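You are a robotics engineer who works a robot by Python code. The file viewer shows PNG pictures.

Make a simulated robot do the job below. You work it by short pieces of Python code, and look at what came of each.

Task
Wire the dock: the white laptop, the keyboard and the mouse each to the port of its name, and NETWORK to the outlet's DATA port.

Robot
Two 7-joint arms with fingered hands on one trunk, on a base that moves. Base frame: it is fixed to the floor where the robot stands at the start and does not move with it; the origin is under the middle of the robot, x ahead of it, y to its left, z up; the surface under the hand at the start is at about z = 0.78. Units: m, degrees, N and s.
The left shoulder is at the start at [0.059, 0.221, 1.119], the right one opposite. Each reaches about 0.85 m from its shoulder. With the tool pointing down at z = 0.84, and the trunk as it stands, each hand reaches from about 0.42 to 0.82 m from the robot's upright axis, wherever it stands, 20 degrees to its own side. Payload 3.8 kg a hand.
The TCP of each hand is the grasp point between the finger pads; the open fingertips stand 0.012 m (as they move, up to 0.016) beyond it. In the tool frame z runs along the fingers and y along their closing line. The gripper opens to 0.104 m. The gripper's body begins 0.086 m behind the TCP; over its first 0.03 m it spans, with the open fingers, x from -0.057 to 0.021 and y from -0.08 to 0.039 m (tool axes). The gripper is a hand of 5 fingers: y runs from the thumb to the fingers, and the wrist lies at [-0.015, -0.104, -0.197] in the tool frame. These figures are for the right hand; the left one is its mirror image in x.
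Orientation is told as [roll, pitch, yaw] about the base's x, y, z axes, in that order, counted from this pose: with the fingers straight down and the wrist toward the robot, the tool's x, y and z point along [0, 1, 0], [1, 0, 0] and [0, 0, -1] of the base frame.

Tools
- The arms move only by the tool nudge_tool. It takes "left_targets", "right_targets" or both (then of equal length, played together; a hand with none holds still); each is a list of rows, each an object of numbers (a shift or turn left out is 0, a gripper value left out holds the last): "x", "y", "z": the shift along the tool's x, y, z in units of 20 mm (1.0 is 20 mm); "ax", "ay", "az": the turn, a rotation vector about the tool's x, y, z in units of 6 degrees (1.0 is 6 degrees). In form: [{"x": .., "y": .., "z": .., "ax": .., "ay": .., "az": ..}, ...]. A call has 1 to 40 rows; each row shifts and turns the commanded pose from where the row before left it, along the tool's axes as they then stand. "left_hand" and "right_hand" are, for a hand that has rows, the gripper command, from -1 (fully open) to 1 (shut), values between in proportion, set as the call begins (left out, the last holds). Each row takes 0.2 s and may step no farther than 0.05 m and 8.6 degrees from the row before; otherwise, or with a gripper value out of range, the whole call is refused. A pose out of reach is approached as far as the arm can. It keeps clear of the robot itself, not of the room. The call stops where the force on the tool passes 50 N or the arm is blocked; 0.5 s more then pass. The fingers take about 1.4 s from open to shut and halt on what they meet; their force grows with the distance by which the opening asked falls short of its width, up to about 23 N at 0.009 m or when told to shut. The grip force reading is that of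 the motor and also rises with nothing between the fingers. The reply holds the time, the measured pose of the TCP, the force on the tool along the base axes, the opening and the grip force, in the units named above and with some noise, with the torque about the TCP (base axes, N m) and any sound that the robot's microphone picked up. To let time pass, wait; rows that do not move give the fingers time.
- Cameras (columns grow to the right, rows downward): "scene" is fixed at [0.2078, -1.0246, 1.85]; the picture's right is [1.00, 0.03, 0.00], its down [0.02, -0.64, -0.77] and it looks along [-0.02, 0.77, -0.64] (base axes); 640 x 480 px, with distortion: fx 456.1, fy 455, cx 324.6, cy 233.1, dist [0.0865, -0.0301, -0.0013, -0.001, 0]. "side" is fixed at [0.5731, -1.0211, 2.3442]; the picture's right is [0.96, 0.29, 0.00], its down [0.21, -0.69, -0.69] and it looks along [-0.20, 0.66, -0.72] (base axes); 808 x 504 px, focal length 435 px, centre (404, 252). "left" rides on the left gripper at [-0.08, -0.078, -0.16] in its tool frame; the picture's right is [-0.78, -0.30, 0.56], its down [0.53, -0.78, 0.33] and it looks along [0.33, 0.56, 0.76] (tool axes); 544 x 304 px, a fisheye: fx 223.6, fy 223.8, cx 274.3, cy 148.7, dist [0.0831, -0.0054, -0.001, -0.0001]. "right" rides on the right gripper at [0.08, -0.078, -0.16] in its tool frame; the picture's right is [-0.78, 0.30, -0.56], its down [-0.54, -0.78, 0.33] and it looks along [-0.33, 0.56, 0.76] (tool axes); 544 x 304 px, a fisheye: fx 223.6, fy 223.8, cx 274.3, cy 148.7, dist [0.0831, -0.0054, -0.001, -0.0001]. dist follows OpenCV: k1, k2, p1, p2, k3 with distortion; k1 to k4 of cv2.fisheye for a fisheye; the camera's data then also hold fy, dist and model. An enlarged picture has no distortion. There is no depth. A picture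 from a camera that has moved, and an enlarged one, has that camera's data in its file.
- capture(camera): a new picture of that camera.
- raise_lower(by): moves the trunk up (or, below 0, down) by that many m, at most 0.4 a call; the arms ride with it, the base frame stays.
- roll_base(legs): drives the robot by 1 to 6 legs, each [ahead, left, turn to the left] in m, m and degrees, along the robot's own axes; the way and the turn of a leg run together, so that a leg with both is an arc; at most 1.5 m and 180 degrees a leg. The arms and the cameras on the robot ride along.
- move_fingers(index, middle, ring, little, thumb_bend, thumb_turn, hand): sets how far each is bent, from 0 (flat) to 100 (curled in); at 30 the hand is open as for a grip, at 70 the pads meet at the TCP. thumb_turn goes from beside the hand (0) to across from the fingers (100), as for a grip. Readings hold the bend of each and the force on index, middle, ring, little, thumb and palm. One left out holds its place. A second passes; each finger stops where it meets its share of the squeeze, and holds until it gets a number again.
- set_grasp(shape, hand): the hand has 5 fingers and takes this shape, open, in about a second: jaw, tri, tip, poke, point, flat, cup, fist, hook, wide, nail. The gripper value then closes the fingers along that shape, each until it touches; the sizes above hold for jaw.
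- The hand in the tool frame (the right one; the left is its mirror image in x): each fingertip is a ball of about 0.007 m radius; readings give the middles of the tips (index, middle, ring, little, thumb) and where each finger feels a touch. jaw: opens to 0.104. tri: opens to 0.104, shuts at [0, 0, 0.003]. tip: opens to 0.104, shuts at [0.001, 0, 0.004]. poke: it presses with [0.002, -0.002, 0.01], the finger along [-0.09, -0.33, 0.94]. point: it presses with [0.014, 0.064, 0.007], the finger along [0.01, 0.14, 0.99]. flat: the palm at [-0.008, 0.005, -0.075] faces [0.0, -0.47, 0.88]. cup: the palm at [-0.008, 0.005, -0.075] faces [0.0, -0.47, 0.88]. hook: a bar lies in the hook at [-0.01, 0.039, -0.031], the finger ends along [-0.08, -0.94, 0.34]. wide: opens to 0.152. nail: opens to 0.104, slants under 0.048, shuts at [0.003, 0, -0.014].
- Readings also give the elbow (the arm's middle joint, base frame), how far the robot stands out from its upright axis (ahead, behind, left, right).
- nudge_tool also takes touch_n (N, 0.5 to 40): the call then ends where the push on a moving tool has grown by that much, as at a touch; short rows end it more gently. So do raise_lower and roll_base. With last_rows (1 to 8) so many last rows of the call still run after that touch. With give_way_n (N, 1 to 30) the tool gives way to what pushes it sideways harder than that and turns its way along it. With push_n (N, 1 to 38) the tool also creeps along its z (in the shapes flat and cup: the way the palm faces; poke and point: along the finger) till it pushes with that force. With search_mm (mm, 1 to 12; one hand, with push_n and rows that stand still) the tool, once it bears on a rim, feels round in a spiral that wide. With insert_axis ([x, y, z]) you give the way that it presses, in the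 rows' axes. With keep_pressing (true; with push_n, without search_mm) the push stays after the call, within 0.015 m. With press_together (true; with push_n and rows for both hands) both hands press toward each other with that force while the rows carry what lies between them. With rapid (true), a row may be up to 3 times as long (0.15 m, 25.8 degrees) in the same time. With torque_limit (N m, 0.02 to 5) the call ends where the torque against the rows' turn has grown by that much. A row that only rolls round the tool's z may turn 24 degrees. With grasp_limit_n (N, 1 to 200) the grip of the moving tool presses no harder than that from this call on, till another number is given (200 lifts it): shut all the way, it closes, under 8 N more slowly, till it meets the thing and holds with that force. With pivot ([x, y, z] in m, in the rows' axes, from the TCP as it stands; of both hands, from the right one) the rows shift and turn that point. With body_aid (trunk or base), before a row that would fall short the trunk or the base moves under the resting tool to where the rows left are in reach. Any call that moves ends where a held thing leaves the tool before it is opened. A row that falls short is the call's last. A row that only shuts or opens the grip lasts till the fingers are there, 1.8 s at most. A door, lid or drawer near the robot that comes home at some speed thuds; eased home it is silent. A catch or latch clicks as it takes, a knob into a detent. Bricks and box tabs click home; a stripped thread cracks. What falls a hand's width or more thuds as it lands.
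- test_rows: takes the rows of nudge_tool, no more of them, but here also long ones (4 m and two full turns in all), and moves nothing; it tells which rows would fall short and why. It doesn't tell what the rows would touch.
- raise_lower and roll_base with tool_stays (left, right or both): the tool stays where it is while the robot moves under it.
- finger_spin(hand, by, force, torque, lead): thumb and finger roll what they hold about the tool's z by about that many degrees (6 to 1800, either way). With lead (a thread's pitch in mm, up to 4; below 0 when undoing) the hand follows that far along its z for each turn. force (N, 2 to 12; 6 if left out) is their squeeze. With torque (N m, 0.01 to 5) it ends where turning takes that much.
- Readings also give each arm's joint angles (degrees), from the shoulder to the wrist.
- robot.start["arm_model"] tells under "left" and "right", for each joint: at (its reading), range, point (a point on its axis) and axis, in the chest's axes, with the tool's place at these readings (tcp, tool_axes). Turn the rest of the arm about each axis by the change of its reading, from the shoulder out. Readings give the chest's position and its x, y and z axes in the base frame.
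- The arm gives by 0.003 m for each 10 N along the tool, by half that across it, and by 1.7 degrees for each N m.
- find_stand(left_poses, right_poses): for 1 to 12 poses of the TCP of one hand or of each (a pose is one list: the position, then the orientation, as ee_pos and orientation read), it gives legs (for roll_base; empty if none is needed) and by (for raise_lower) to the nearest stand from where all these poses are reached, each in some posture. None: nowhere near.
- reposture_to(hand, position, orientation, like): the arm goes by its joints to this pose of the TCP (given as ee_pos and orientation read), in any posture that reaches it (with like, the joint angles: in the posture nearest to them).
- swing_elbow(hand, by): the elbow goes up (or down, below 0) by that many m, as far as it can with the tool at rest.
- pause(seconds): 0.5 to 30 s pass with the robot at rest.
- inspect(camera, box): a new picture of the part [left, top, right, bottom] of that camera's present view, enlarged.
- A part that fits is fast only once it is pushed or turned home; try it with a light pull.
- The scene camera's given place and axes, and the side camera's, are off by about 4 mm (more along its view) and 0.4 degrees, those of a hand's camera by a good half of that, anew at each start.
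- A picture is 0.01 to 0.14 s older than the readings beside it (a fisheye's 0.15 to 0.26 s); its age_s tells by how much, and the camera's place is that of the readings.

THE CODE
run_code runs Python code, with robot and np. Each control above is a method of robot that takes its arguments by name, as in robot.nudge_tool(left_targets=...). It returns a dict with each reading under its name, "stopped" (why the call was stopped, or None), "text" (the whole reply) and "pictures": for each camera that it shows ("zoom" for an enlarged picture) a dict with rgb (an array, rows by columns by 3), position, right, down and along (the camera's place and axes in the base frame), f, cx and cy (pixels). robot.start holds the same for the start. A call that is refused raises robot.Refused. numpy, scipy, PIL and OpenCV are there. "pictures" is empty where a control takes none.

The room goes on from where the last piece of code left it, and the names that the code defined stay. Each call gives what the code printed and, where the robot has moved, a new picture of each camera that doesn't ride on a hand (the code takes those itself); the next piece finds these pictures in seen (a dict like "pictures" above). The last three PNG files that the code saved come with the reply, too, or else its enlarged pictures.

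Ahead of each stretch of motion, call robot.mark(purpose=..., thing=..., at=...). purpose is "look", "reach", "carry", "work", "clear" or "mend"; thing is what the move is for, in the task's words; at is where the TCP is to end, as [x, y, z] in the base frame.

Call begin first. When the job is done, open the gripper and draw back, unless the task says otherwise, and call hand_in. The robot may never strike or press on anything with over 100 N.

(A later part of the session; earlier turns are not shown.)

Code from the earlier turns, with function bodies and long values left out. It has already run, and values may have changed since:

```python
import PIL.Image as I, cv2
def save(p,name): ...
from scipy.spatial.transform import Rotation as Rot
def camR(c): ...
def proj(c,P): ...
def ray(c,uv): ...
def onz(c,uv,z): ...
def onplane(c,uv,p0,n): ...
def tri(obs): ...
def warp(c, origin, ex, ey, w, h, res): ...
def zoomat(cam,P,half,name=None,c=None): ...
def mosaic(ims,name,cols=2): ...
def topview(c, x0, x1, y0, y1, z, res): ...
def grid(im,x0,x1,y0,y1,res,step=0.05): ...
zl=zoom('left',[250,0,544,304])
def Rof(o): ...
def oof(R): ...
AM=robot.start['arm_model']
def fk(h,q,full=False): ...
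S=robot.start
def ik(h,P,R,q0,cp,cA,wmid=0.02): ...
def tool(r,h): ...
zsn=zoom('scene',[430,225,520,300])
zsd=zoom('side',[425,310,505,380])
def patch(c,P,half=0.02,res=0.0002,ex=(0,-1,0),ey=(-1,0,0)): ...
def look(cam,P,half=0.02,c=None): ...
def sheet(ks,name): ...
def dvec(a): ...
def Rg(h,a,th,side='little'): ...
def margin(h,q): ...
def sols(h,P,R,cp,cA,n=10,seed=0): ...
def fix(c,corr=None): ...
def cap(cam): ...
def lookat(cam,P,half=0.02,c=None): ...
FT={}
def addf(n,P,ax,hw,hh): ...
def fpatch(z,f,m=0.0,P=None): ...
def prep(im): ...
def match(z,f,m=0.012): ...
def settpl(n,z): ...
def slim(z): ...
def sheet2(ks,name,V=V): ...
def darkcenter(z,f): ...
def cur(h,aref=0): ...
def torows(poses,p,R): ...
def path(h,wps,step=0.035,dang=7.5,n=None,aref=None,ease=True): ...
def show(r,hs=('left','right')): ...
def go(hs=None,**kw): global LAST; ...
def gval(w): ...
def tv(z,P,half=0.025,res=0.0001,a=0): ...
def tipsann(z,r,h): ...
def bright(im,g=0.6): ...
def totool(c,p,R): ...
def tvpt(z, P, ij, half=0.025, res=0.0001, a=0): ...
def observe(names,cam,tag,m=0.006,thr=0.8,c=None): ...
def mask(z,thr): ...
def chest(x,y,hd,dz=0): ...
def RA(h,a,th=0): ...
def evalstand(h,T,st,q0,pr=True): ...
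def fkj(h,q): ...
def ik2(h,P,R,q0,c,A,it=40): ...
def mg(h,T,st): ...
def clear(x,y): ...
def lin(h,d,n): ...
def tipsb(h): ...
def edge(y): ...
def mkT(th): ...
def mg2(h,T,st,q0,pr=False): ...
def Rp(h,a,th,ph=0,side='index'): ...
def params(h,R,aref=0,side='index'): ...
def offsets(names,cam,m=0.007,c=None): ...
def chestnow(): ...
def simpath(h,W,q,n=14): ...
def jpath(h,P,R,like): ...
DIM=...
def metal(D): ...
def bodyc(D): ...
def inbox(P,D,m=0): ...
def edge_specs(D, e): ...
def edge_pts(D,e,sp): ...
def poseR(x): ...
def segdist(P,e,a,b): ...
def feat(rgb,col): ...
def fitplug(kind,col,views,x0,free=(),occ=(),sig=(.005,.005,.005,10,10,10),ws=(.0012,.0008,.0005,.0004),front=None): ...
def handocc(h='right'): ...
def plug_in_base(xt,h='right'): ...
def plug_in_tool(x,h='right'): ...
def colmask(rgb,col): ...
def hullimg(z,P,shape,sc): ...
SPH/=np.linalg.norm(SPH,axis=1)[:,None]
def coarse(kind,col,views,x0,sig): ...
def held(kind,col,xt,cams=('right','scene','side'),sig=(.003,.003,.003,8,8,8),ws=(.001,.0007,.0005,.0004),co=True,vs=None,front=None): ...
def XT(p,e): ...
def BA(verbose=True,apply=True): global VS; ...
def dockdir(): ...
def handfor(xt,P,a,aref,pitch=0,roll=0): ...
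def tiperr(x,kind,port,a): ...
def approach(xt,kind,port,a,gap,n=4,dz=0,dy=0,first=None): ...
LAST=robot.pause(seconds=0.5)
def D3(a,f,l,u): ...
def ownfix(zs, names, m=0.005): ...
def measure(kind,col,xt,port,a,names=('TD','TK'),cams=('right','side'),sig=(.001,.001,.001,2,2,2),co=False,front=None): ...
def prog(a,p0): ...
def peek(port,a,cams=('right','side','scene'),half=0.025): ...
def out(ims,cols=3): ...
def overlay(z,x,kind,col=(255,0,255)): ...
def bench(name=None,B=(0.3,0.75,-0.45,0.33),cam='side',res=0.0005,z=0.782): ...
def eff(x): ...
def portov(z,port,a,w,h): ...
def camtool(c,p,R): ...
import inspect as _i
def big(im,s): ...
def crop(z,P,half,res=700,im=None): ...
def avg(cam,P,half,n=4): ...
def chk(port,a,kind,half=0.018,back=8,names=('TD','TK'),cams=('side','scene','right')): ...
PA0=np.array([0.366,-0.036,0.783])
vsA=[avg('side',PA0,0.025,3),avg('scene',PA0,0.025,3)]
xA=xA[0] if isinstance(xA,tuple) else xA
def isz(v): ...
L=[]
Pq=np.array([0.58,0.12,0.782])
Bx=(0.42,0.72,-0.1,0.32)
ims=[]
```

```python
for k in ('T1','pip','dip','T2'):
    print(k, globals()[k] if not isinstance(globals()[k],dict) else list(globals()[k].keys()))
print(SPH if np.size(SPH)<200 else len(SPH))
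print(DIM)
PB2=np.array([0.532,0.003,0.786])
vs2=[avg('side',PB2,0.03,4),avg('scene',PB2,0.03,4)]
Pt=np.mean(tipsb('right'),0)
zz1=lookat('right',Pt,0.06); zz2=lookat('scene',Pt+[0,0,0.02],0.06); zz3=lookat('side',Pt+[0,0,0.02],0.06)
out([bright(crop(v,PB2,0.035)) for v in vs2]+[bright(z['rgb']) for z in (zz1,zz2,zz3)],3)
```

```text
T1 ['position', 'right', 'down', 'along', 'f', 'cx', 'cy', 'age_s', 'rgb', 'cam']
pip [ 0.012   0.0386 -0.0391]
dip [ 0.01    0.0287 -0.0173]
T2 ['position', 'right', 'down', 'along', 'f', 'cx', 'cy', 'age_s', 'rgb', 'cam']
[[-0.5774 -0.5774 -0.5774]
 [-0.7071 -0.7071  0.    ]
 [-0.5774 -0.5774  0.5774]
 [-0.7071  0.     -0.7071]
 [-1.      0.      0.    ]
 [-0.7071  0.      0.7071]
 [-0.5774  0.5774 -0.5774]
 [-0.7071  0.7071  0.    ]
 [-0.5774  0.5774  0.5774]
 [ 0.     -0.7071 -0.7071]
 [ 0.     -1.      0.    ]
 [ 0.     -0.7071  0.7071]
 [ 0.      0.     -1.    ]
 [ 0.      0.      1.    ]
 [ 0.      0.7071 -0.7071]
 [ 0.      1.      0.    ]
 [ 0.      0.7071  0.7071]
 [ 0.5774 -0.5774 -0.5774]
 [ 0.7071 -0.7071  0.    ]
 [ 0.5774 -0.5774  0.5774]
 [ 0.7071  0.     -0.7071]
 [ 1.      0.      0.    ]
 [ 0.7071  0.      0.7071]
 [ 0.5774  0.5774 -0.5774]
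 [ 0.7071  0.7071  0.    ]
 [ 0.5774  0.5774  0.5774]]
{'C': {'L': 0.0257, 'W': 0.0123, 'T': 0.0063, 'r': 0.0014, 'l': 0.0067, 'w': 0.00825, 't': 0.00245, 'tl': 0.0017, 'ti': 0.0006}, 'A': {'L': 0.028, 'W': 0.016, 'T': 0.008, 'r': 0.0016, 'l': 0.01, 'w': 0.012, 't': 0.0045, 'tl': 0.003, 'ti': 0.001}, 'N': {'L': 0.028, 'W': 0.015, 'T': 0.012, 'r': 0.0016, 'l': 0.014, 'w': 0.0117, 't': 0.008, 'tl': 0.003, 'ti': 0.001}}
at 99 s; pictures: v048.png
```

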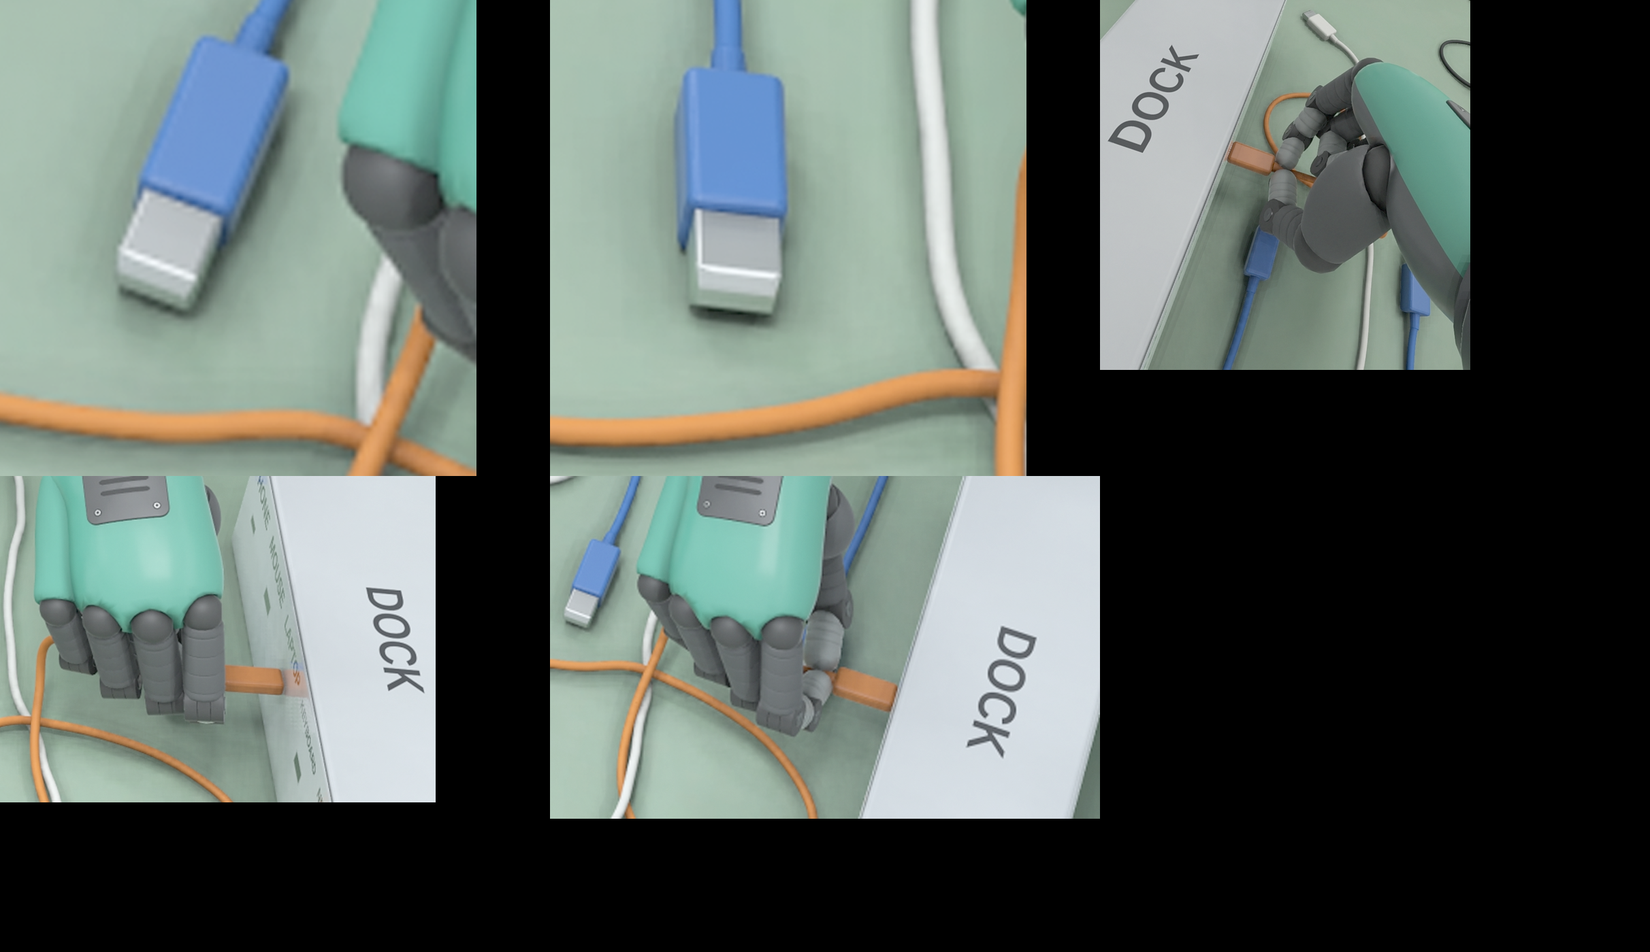

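```python
x0=np.r_[0.5315,-0.004,0.786,-96,0,0]
x2,Dn,_=fitplug('N','blue',vs2,x0,free=('L','W','T','l','w','t','tl','ti'),sig=(0.005,0.005,0.002,10,1,1),ws=(0.002,0.0012,0.0008,0.0005,0.0004))
print(np.round(x2,4),{k:round(v*1000,2) for k,v in Dn.items()})
old=dict(DIM['N']); DIM['N']=Dn
out([bright(crop(v,PB2,0.03,im=overlay(v,x2,'N'))) for v in vs2],2)
print(cur('right',350))
```

```text
plug [ 0.5292 -0.0033  0.7868] yaw,pitch,roll [-97.2   0.7  -1.1] sd [0.08 0.57 0.3 ] [0.2 0.8 0.6] n [105, 103] med 0.14 {'L': 27.74, 'W': 13.72, 'T': 11.96, 'l': 13.49, 'w': 11.55, 't': 7.27, 'tl': 2.83, 'ti': 0.85}
[  0.5292  -0.0033   0.7868 -97.2298   0.6867  -1.0532] {'L': np.float64(27.74), 'W': np.float64(13.72), 'T': np.float64(11.96), 'r': 1.6, 'l': np.float64(13.49), 'w': np.float64(11.55), 't': np.float64(7.27), 'tl': np.float64(2.83), 'ti': np.float64(0.85)}
[  0.6338  -0.0349   0.8047 350.4     19.7     -2.3   ]
at 99 s; pictures: v049.png
```

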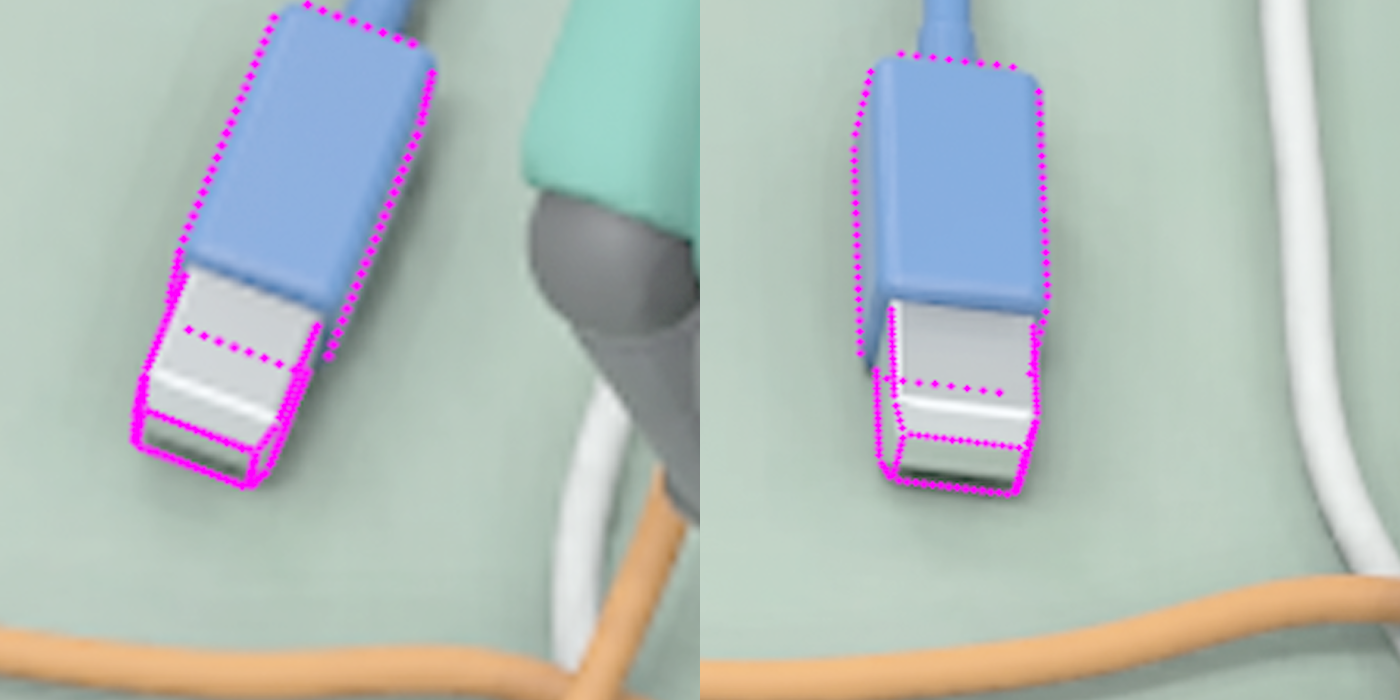

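```python
DIM['N']=dict(L=0.0277,W=0.0137,T=0.012,r=0.0012,l=0.014,w=0.0117,t=0.008,tl=0.002,ti=0.0007)
x0=np.r_[0.5292,-0.002,0.786,-97.2,0,0]
x2,Dn,_=fitplug('N','blue',vs2,x0,free=('L','W','T','l','tl','ti'),sig=(0.005,0.005,0.0003,10,0.3,0.3),ws=(0.001,0.0008,0.0005,0.0004))
DIM['N']={k:float(v) for k,v in Dn.items()}
out([bright(crop(v,PB2,0.03,im=overlay(v,x2,'N'))) for v in vs2]+[crop(v,PB2+[0,-0.008,0],0.015) for v in vs2],2)
c0=cur('right',350)
W=[list(c0[:2])+[0.83,350,19,-2],[0.622,-0.02,0.865,320,10,0],[0.606,0.012,0.875,264,0,0]]
rows=path('right',W,aref=350)
print(len(rows))
W2=W+[[0.606,0.012,0.795,264,0,0]]
print(robot.test_rows(right_targets=path('right',W2,aref=350))['text'][:600])
try: print(simpath('right',[list(c0)]+W2,np.array(LAST['right_joint angles'])))
except Exception as e: print(e)
```

```text
plug [ 0.5293 -0.0028  0.7863] yaw,pitch,roll [-97.2   0.1  -0.1] sd [0.08 0.6  0.18] [0.2 0.3 0.3] n [105, 104] med 0.22 {'L': 27.53, 'W': 13.54, 'T': 12.22, 'l': 13.8, 'tl': 2.03, 'ti': 1.01}
14
right hand would fall short: row 16, 17 (row 16: joint 1 at its end (1 is at the shoulder); short by 0.024 m and 0.0 degrees; another posture of the arm reaches the last pose; with body_aid the robot looks for a place from which the rows are in reach)
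right fingertips at the last pose, as now bent (base frame): [[0.6, 0.008, 0.807], [0.609, 0.02, 0.85], [0.612, 0.037, 0.857], [0.615, 0.047, 0.863], [0.615, 0.009, 0.809]]
[  0.634  -0.035   0.83  350.     19.     -2.   ] [ -55.  119.    5.  100. -105.   71.    7.] 0.0 [ 0.47 -0.06  1.28]
[  0.622  -0.02    0.865 320.     10.      0.   ] [-53. 121.   9.  86. -72.  79.   4.] 0.0 [ 0.47 -0.05  1.29]
[  0.606   0.012   0.875 264.      0.      0.   ] [-55. 117.   7.  70. -31.  82.  22.] 0.0 [ 0.47 -0.07  1.28]
[  0.606   0.012   0.795 264.      0.      0.   ] [-66. 129.   3.  61. -11.  75.   9.] 0.1266 [ 0.48 -0.01  1.27]
[-66.     128.7137   3.117   60.7294 -10.6637  74.5371   9.3436]
at 99 s; pictures: scene, side, v050.png
```

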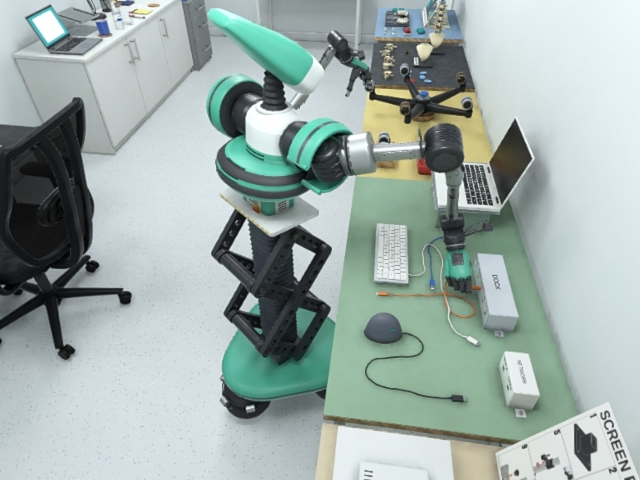

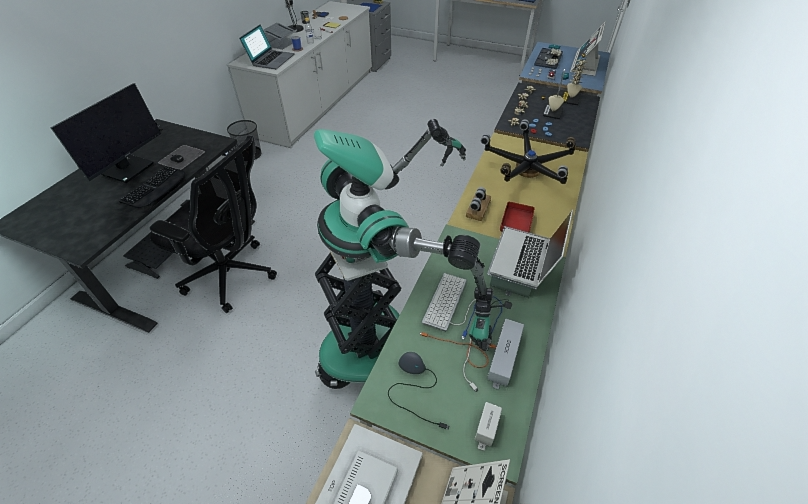

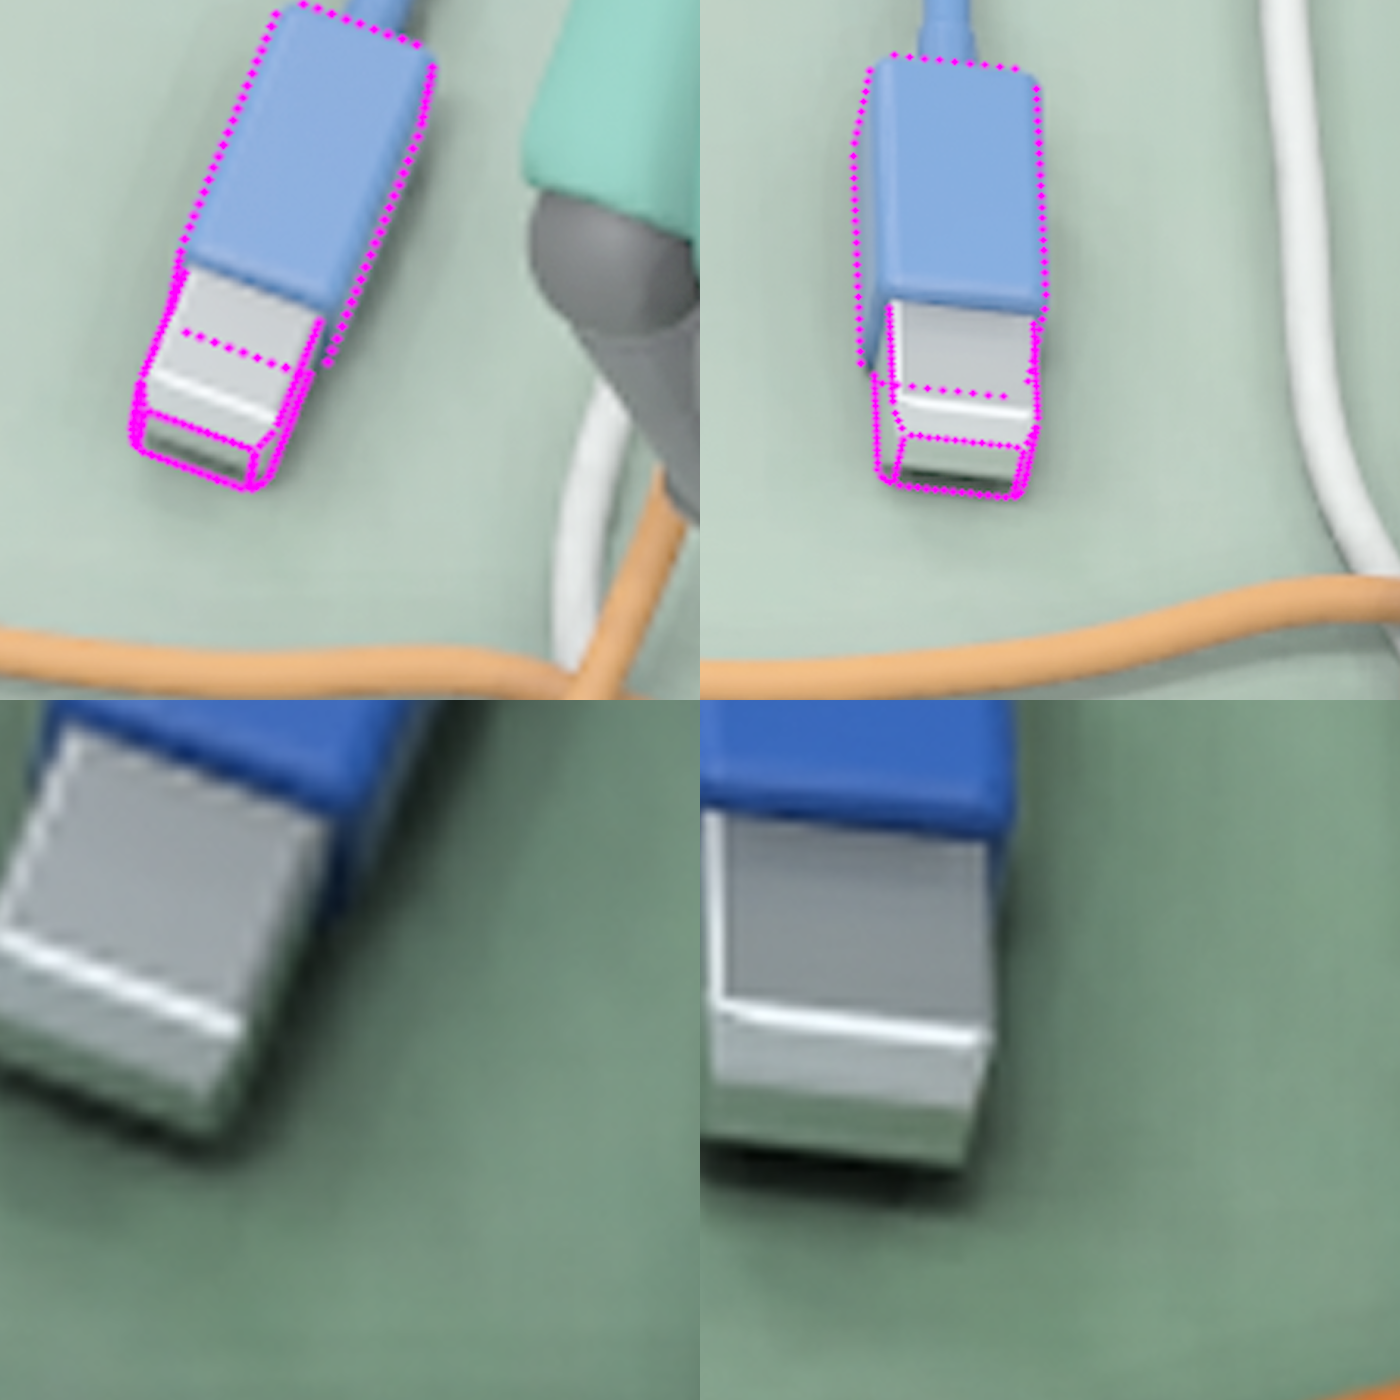

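```python
c_,A_=chestnow()
rng=np.array([j['range'] for j in (AM['right']['joints'] if isinstance(AM['right'],dict) and 'joints' in AM['right'] else [])]) if False else None
print(type(AM['right']), (AM['right'].keys() if isinstance(AM['right'],dict) else len(AM['right'])))
print(robot.start['arm_model']['right'])
q=np.array(LAST['right_joint angles'])
print(ik2('right',np.array([0.606,0.012,0.795]),Rp('right',264,0,0),q,c_,A_))
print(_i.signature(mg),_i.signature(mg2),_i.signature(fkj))
```

```text
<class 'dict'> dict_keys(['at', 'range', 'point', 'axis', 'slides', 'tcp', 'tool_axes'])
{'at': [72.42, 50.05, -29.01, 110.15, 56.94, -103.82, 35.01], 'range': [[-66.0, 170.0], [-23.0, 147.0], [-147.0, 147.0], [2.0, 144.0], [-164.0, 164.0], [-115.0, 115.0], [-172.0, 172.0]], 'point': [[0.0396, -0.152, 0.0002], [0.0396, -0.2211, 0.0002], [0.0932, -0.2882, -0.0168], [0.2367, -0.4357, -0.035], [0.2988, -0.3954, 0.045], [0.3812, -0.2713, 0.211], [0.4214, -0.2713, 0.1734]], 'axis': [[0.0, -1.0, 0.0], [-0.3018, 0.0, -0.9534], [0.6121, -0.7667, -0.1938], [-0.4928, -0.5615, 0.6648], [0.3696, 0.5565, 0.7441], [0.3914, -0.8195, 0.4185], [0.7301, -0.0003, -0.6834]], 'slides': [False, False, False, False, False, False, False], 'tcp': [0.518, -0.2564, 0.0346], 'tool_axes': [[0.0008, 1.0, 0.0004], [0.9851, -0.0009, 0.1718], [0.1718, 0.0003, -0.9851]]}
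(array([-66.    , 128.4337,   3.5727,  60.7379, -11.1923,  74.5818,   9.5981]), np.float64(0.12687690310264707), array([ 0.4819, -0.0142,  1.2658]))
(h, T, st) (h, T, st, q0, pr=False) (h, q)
at 99 s; pictures: none, as the robot has not moved
```

```python
RG=np.array(robot.start['arm_model']['right']['range'])
def allsol(P,a,th=0,ph=0,n=60,dz=0,seed=0):
    c_,A_=chestnow(); c_=c_+[0,0,dz]
    rs=np.random.RandomState(seed); S_=[]
    for i in range(n):
        q0=RG[:,0]+(RG[:,1]-RG[:,0])*rs.rand(7); q0[5]=abs(q0[5])
        q,e,el=ik2('right',np.array(P),Rp('right',a,th,ph),q0,c_,A_,it=80)
        if e<2e-3 and q[5]>0: S_.append((np.min(np.minimum(q-RG[:,0],RG[:,1]-q)),q,el))
    S_.sort(key=lambda s:s[1][0])
    return S_
for nm,P,a,th in [('blue1',[0.606,0.012,0.793],264,0),('NW',[0.64,-0.133,0.822],354,15),('blue2',[0.531,0.012,0.793],263,0),('A',[0.372,-0.037,0.773],177.5,0)]:
    S_=allsol(P,a,th); print(nm,len(S_))
    for s in S_[::max(1,len(S_)//7)]: print('  ',round(s[0]),np.round(s[1]),np.round(s[2],2))
```

```text
blue1 32
   25 [ 59.  70. -88.  58. -63.  90.  29.] [ 0.45 -0.09  1.16]
   25 [ 61.  70. -91.  58. -62.  90.  29.] [ 0.45 -0.09  1.16]
   26 [ 62.  70. -92.  58. -62.  89.  29.] [ 0.45 -0.09  1.16]
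   26 [ 62.  70. -92.  58. -62.  89.  29.] [ 0.45 -0.09  1.16]
   21 [ 81.  14. 121.  58.  72.  94. -22.] [0.45 0.14 1.15]
   21 [ 81.  14. 121.  58.  72.  94. -22.] [0.45 0.14 1.15]
   21 [ 81.  14. 121.  58.  72.  94. -22.] [0.45 0.14 1.15]
   21 [ 81.  14. 121.  58.  72.  94. -22.] [0.45 0.14 1.15]
NW 33
   22 [ -44.   72.   22.   98. -140.   89.  -27.] [ 0.35 -0.21  1.15]
   22 [ -44.   72.   22.   98. -140.   89.  -27.] [ 0.35 -0.21  1.15]
   42 [   4.   97.  -45.   98. -122.   73.  -13.] [ 0.41 -0.17  1.24]
   42 [   4.   97.  -46.   98. -122.   73.  -13.] [ 0.41 -0.17  1.24]
   42 [   5.   97.  -46.   98. -122.   73.  -13.] [ 0.41 -0.17  1.24]
   18 [  28.   -5.   68.   98.  125.   76. -106.] [0.29 0.12 0.97]
   18 [  28.   -5.   68.   98.  125.   76. -106.] [0.29 0.12 0.97]
   22 [  86.   -1.  121.   98.   77.   25. -118.] [0.42 0.21 1.17]
   9 [105.  15. 138.  98.  -8.  10. -53.] [0.46 0.14 1.26]
blue2 37
   5 [-61. 116.   5.  83. -31.  64.  24.] [ 0.47 -0.08  1.26]
   5 [-61. 116.   5.  83. -31.  64.  24.] [ 0.47 -0.08  1.26]
   34 [ 38.  82. -70.  83. -65.  81.  40.] [ 0.42 -0.15  1.18]
   34 [ 42.  82. -74.  83. -64.  81.  40.] [ 0.42 -0.15  1.18]
   34 [ 42.  82. -74.  83. -64.  81.  40.] [ 0.42 -0.15  1.18]
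   22 [ 87.   4. 125.  83.  70.  85. -32.] [0.43 0.19 1.18]
   22 [ 87.   4. 125.  83.  70.  85. -32.] [0.43 0.19 1.18]
   22 [ 87.   4. 125.  83.  70.  85. -32.] [0.43 0.19 1.18]
A 41
   17 [ -49.    3.   48.  120. -104.   80.   91.] [ 0.06 -0.15  1.04]
   17 [ -49.    3.   48.  120. -104.   80.   91.] [ 0.06 -0.15  1.04]
   24 [  3. 109. -86. 120.  58.  28. -12.] [ 0.39 -0.18  1.3 ]
   24 [  4. 109. -86. 120.  57.  27. -12.] [ 0.39 -0.18  1.3 ]
   24 [  22.  109. -100.  120.   47.   23.   -4.] [ 0.37 -0.2   1.29]
   20 [140.  64. 127. 120.  77.  42. -23.] [ 0.44 -0.11  1.29]
   22 [142.  65. 125. 120.  76.  41. -22.] [ 0.44 -0.12  1.29]
   22 [142.  65. 125. 120.  76.  41. -22.] [ 0.44 -0.12  1.29]
   22 [142.  65. 125. 120.  76.  41. -22.] [ 0.44 -0.12  1.29]
at 99 s; pictures: none, as the robot has not moved
```

```python
c_,A_=chestnow()
def fkb(q):
    o=fkj('right',q); return o
o=fkj('right',np.array(LAST['right_joint angles'])); print([np.shape(t) for t in o]); print(c_,A_)
def tcpof(q):
    o=fkj('right',q); return o
qs,_,_=ik2('right',np.array([0.622,-0.034,0.87]),Rp('right',350,15,-2),np.array(LAST['right_joint angles']),c_,A_)
qe,e,el=ik2('right',np.array([0.60,0.012,0.885]),Rp('right',264,0,0),np.array([50,75,-80,62,-62,90,29.]),c_,A_)
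print(np.round(qs),np.round(qe),e,el)
for t in np.linspace(0,1,9):
    o=fkj('right',qs+(qe-qs)*t); P=c_+A_@o[0] if True else 0
    print(round(t,2),np.round(P,3))
```

```text
[(3,), (3, 3), (6, 7), (7, 3)]
[0.0134 0.1613 1.2321] [[ 0.7274 -0.6847  0.0459]
 [ 0.6834  0.7288  0.0427]
 [-0.0627  0.0003  0.998 ]]
[ -40.  112.   -0.  105. -105.   80.   -0.] [ 68.  81. -85.  73. -64.  98.  38.] 2.7633069705966967e-14 [ 0.437  -0.1341  1.1999]
0.0 [-0.049  0.161  1.465]
0.12 [ 0.89  -0.389  1.447]
0.25 [0.109 0.112 1.307]
0.38 [ 0.525 -0.276  0.975]
0.5 [-0.368 -0.437  1.492]
0.62 [0.149 0.193 1.215]
0.75 [ 0.833 -0.356  1.303]
0.88 [-0.04  -0.056  1.042]
1.0 [-0.015  0.026  1.198]
at 99 s; pictures: none, as the robot has not moved
```

```python
q=np.array(LAST['right_joint angles'])
print(c_+A_@fkj('right',np.radians(q))[0], c_+A_@fkj('right',q)[0], LAST['right_ee_pos'])
at=np.array(robot.start['arm_model']['right']['at'])
def FK(q,h='right'):
    M=robot.start['arm_model'][h]; P=np.array(M['tcp']); Rm=np.array(M['tool_axes']).T; pts=[np.array(p) for p in M['point']]
    for i in range(6,-1,-1):
        Rr=Rot.from_rotvec(np.radians(q[i]-M['at'][i])*np.array(M['axis'][i])/np.linalg.norm(M['axis'][i])).as_matrix(); p=np.array(M['point'][i])
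        P=p+Rr@(P-p); Rm=Rr@Rm
        for j in range(i+1,7): pts[j]=p+Rr@(pts[j]-p)
    c,A=chestnow()
    return c+A@P, A@Rm, [c+A@p for p in pts]
print(FK(q)[0])
for t in np.linspace(0,1,9):
    P,Rm,pts=FK(qs+(qe-qs)*t); print(round(t,2),np.round(P,3),np.round(Rm[:,2],2),'elbow',np.round(pts[3],2),'wrist',np.round(pts[5],2))
```

```text
[ 0.6335 -0.0355  0.8032] [0.1143 0.5281 1.2021] [0.6338, -0.0349, 0.8047]
[ 0.6335 -0.0355  0.8032]
0.0 [ 0.622 -0.034  0.87 ] [ 0.25 -0.08 -0.97] elbow [ 0.45 -0.1   1.29] wrist [0.58 0.09 1.05]
0.12 [ 0.63  -0.076  0.887] [ 0.29 -0.12 -0.95] elbow [ 0.43 -0.13  1.29] wrist [0.61 0.05 1.07]
0.25 [ 0.625 -0.104  0.892] [ 0.29 -0.14 -0.95] elbow [ 0.42 -0.15  1.28] wrist [0.63 0.01 1.08]
0.38 [ 0.614 -0.115  0.886] [ 0.26 -0.15 -0.95] elbow [ 0.41 -0.17  1.27] wrist [ 0.64 -0.01  1.08]
0.5 [ 0.603 -0.11   0.876] [ 0.21 -0.13 -0.97] elbow [ 0.41 -0.17  1.25] wrist [ 0.65 -0.03  1.08]
0.62 [ 0.594 -0.09   0.867] [ 0.16 -0.1  -0.98] elbow [ 0.41 -0.17  1.23] wrist [ 0.66 -0.03  1.07]
0.75 [ 0.591 -0.06   0.863] [ 0.1  -0.06 -0.99] elbow [ 0.41 -0.17  1.21] wrist [ 0.67 -0.02  1.07]
0.88 [ 0.593 -0.024  0.869] [ 0.04 -0.03 -1.  ] elbow [ 0.42 -0.15  1.2 ] wrist [ 0.69 -0.01  1.07]
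1.0 [0.6   0.012 0.885] [ 0. -0. -1.] elbow [ 0.44 -0.13  1.2 ] wrist [0.71 0.02 1.08]
at 99 s; pictures: none, as the robot has not moved
```

```python
c0=cur('right',350)
robot.mark(purpose="clear",thing="laptop lead's plug in the dock",at=[0.626,-0.033,0.84])
r=go(right_targets=[{}]+path('right',[[0.626,-0.033,0.84,348,17,-2]],aref=350,n=3),right_hand=gval(0.02))
robot.mark(purpose="reach",thing="network lead's plug beside the dock",at=[0.606,0.012,0.794])
r=go(right_targets=path('right',[[0.612,-0.012,0.868,312,8,-1],[0.604,0.012,0.875,263,0,0]],aref=348))
r=robot.swing_elbow(hand='right',by=-0.085); LAST=r; show(r,('right',))
r=robot.set_grasp(shape='tip',hand='right'); LAST=r; show(r,('right',))
PB1=np.array([0.632,0.004,0.786])
vs1=[lookat('right',PB1,0.03),avg('side',PB1,0.03,3),avg('scene',PB1,0.03,3)]
out([bright(v['rgb']) for v in vs1]+[cap('right')['rgb']],2)
```

```text
t 101.4 stopped: None
right [ 0.6248 -0.0318  0.8384] [-11.9  16.6  -2.2] F [0.0, 0.2, -0.7] T [0.0, 0.03, 0.02] open 0.0208 grip 0.0 ff [0.0, 0.1, 0.0, 0.0, 0.0, 0.0]
   q [-52.2, 129.9, -4.1, 100.2, -91.9, 62.5, 6.4] tips [0.003, 0.0175, -0.0135] [0.0015, -0.0186, -0.0146]
   right joints allow a turn about the tool's z of: [190.0, -80.0]
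   robot x, y, heading: [0.0223, 0.1705, 43.2]
   chest position: [0.0131, 0.1615, 1.2321]
t 104.4 stopped: None
right [0.6034 0.011  0.8755] [-97.2  -0.    0.4] F [-0.3, -0.3, -0.8] T [0.03, 0.01, -0.01] open 0.0208 grip 0.0 ff [0.0, 0.0, 0.1, 0.1, 0.1, 0.0]
   q [-54.7, 113.7, 10.9, 71.6, -35.9, 82.4, 25.8] tips [0.003, 0.0175, -0.0135] [0.0015, -0.0186, -0.0146]
   right joints allow a turn about the tool's z of: [290.0, -340.0]
   robot x, y, heading: [0.0223, 0.1705, 43.2]
   chest position: [0.0129, 0.1611, 1.2321]
t 105.4 stopped: None
right [0.6036 0.0109 0.8755] [-97.1  -0.1   0.3] F [0.0, -0.5, 0.6] T [-0.02, 0.0, -0.01] open 0.0208 grip 0.0 ff [0.0, 0.0, 0.0, 0.0, 0.0, 0.0]
   q [-59.5, 107.2, 24.3, 71.8, -45.4, 86.5, 30.3] tips [0.003, 0.0175, -0.0135] [0.0015, -0.0186, -0.0146]
   right hand out of reach, approached as far as the arm can: row 1
   robot x, y, heading: [0.0224, 0.1704, 43.2]
   chest position: [0.0125, 0.1612, 1.2319]
t 106.3 stopped: None
right [0.6035 0.0109 0.8754] [-97.1  -0.1   0.3] F [0.0, 0.6, -0.3] T [0.0, -0.01, 0.01] open 0.1024 grip 0.0 ff [0.0, 0.0, 0.0, 0.1, 0.0, 0.1]
   q [-59.5, 107.3, 24.2, 71.8, -45.4, 86.5, 30.3] tips [0.0004, 0.0569, 0.0029] [0.0015, -0.0585, 0.0018]
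   robot x, y, heading: [0.0223, 0.1704, 43.2]
   chest position: [0.0124, 0.1611, 1.2318]
at 106 s; pictures: scene, side, v051.png
```

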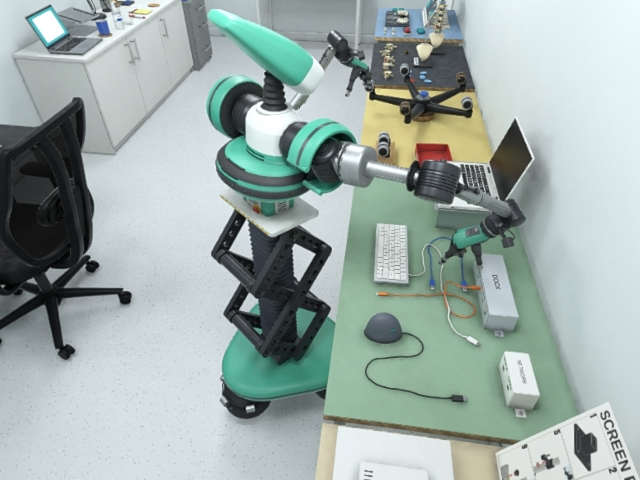

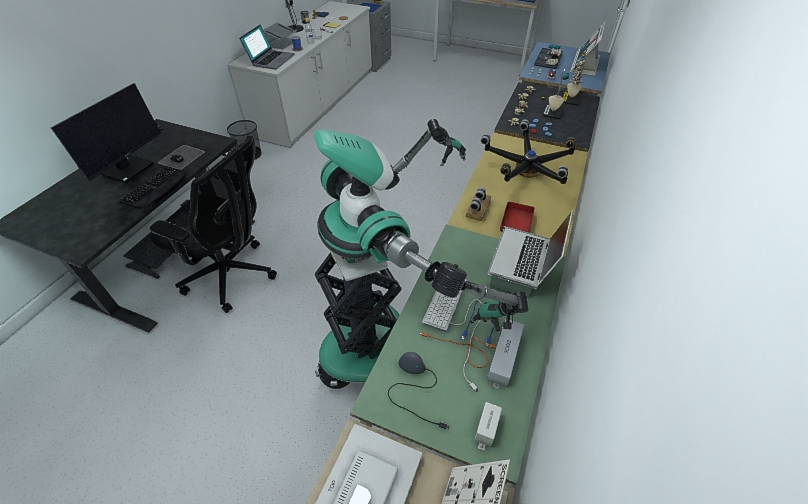

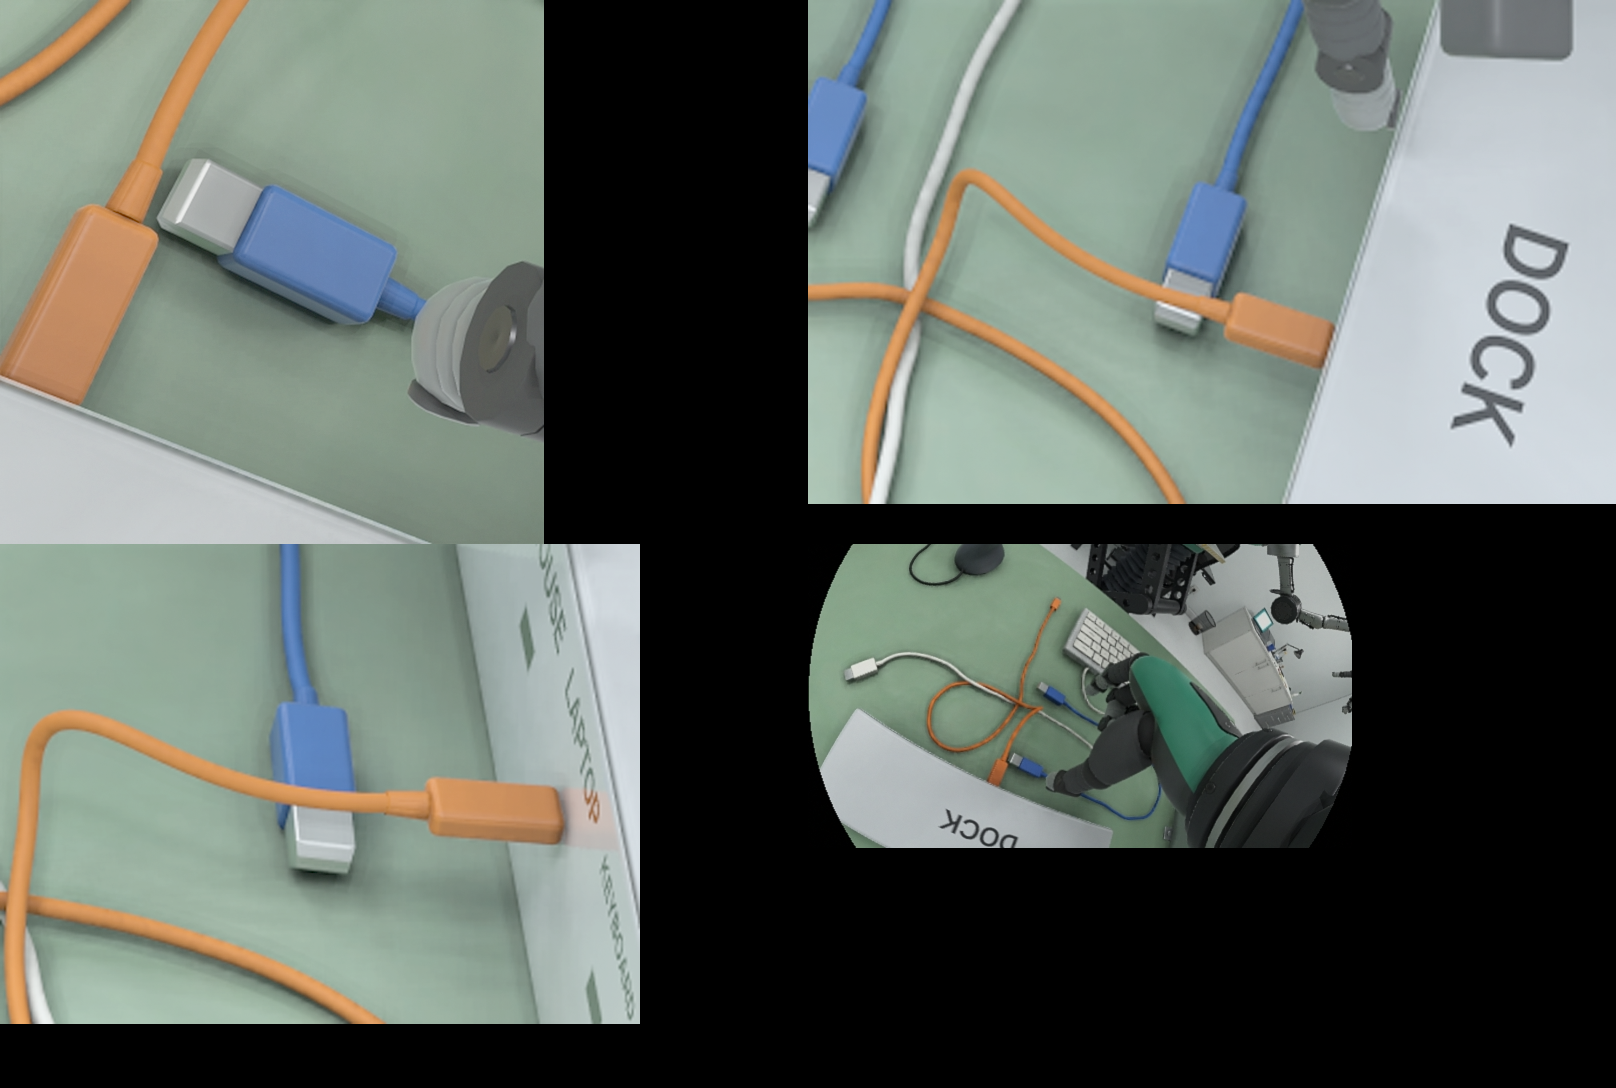

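```python
ownfix([vs1[0]]+[lookat('right',FT[n]['P'],0.02) for n in ('TD','TK')],('TD','TK'))
x0=np.r_[0.6305,-0.007,0.786,-96,0,0]
x1,Dn,_=fitplug('N','blue',vs1,x0,free=('L','W','T','l','tl','ti','w','t'),sig=(0.005,0.005,0.0005,10,0.5,0.5),ws=(0.002,0.001,0.0006,0.0004))
old=DIM['N']; DIM['N']={k:float(v) for k,v in Dn.items()}
out([bright(crop(v,PB1,0.028,im=overlay(v,x1,'N'))) for v in vs1],3)
q=np.array(LAST['right_joint angles']); c_,A_=chestnow()
qe,e,el=ik2('right',np.array([0.604,0.011,0.875]),Rp('right',263,0,0),np.array([50,75,-80,62,-62,90,29.]),c_,A_)
print(np.round(qe))
for t in np.linspace(0,1,7):
    P,Rm,pts=FK(q+(qe-q)*t); print(round(t,2),np.round(P,3),np.round(Rm[:,2],2),'elbow',np.round(pts[3],2),'wrist',np.round(pts[5],2))
print(S.get('text','')[:0] if isinstance(S,dict) else '', robot.start.get('chest position'),robot.start.get('chest axes'))
```

```text
own shift [-0.61  0.62 -0.17] 2
plug [ 0.6295 -0.0059  0.7857] yaw,pitch,roll [-96.9   0.2  -0.5] sd [0.04 0.27 0.2 ] [0.1 0.4 0.4] n [97, 94, 94] med 0.35 {'L': 27.54, 'W': 13.43, 'T': 11.23, 'l': 13.69, 'tl': 2.15, 'ti': 0.64, 'w': 11.59, 't': 6.32}
[ 68.  80. -87.  71. -64.  97.  37.]
0.0 [0.603 0.01  0.877] [ 0.01 -0.   -1.  ] elbow [ 0.45 -0.11  1.25] wrist [0.71 0.01 1.07]
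0.17 [ 0.616 -0.043  0.9  ] [ 0.05 -0.04 -1.  ] elbow [ 0.44 -0.13  1.26] wrist [ 0.71 -0.04  1.1 ]
0.33 [ 0.61  -0.075  0.901] [ 0.05 -0.04 -1.  ] elbow [ 0.42 -0.16  1.25] wrist [ 0.7  -0.08  1.1 ]
0.5 [ 0.598 -0.08   0.887] [ 0.02 -0.02 -1.  ] elbow [ 0.41 -0.17  1.23] wrist [ 0.7  -0.1   1.09]
0.67 [ 0.59  -0.06   0.871] [-0.01  0.01 -1.  ] elbow [ 0.41 -0.17  1.21] wrist [ 0.7  -0.08  1.07]
0.83 [ 0.591 -0.025  0.865] [-0.02  0.02 -1.  ] elbow [ 0.42 -0.15  1.2 ] wrist [ 0.7  -0.04  1.06]
1.0 [0.604 0.011 0.875] [ 0. -0. -1.] elbow [ 0.44 -0.13  1.2 ] wrist [0.71 0.01 1.07]
 [0.0212, -0.0001, 1.1259] [[0.9851, 0.0, -0.1722], [0.0, 1.0, 0.0], [0.1722, 0.0, 0.9851]]
at 106 s; pictures: v052.png
```

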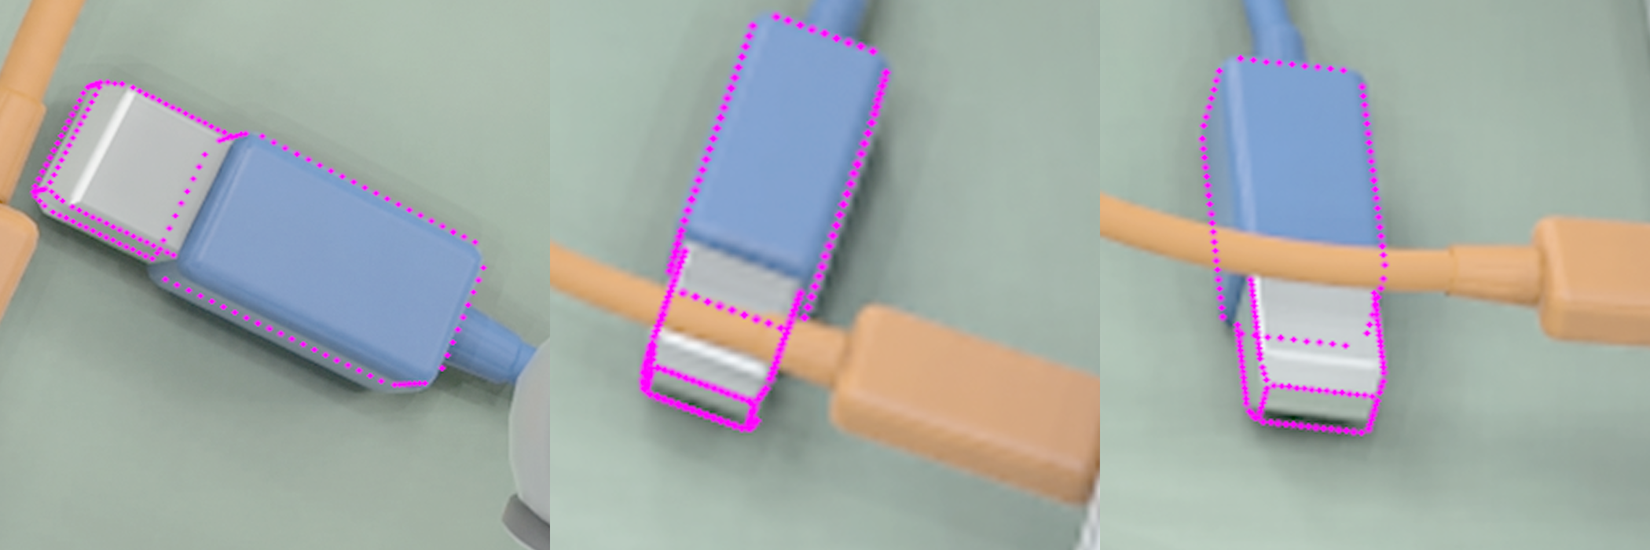

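```python
DIM['N']=dict(L=0.0276,W=0.0138,T=0.012,r=0.0013,l=0.014,w=0.0117,t=0.008,tl=0.0035,ti=0.0013)
aB=x1[3]+360
G=x1[:3]+D3(aB,-18,0,0)   # grip point on plug axis
cen=G+D3(aB,0,-21.5,0)
print(G,cen)
r=go(right_targets=path('right',[[cen[0],cen[1],0.868,aB,0,0]],aref=263,n=3)+[{},{}],right_hand=gval(0.062))
print(tipsb('right'))
Pt=np.array([0.645,0.012,0.90])
zs_=avg('scene',Pt,0.06,2); zd_=avg('side',Pt,0.06,2)
def planeview(z,P0,ex,ey,half,res):
    n=int(2*half/res); u,v=np.meshgrid((np.arange(n)-n/2)*res,(np.arange(n)-n/2)*res)
    Pw=np.array(P0)+u[...,None]*np.array(ex)-v[...,None]*np.array(ey)
    uv=np.array(proj(z,Pw.reshape(-1,3))).reshape(n,n,2).astype(np.float32)
    im=cv2.remap(z['rgb'],uv[...,0],uv[...,1],cv2.INTER_CUBIC)
    im=bright(im).copy()
    for k in np.arange(-half,half+1e-9,0.01):
        p=int(round(n/2+k/res)); cv2.line(im,(p,0),(p,n),(255,0,0),1); cv2.line(im,(0,p),(n,p),(255,0,0),1)
        cv2.putText(im,'%d'%round(k*1000),(p+2,12),0,0.4,(255,255,0),1); cv2.putText(im,'%d'%round(-k*1000),(2,p-2),0,0.4,(255,255,0),1)
    return im
Pt_,Rt_=tool(LAST,'right')
out([planeview(z,Pt_-0.05*Rt_[:,2],-Rt_[:,1],-Rt_[:,2],0.09,0.00025) for z in (zs_,zd_)],2)
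```

```text
[0.6317 0.012  0.7857] [0.6103 0.0146 0.7857]
t 107.8 stopped: None
right [0.6107 0.0155 0.869 ] [-97.2   0.1  -0.1] F [-0.6, 0.4, -0.3] T [0.0, -0.02, 0.01] open 0.0624 grip 0.0 ff [0.0, 0.0, 0.0, 0.0, 0.0, 0.1]
   q [-65.2, 111.5, 24.6, 67.3, -40.3, 85.4, 27.1] tips [0.0006, 0.0382, 0.0044] [0.0001, -0.0391, 0.0029]
   left_mean force: [0.04, -0.21, 0.08]
   right_mean force: [0.16, 0.1, -0.19]
   right joints allow a turn about the tool's z of: [130.0, -340.0]
   robot x, y, heading: [0.0223, 0.1704, 43.2]
   chest position: [0.0122, 0.1609, 1.2357]
[[0.5727 0.0197 0.8647]
 [0.6495 0.0105 0.866 ]]
at 108 s; pictures: scene, side, v053.png
```

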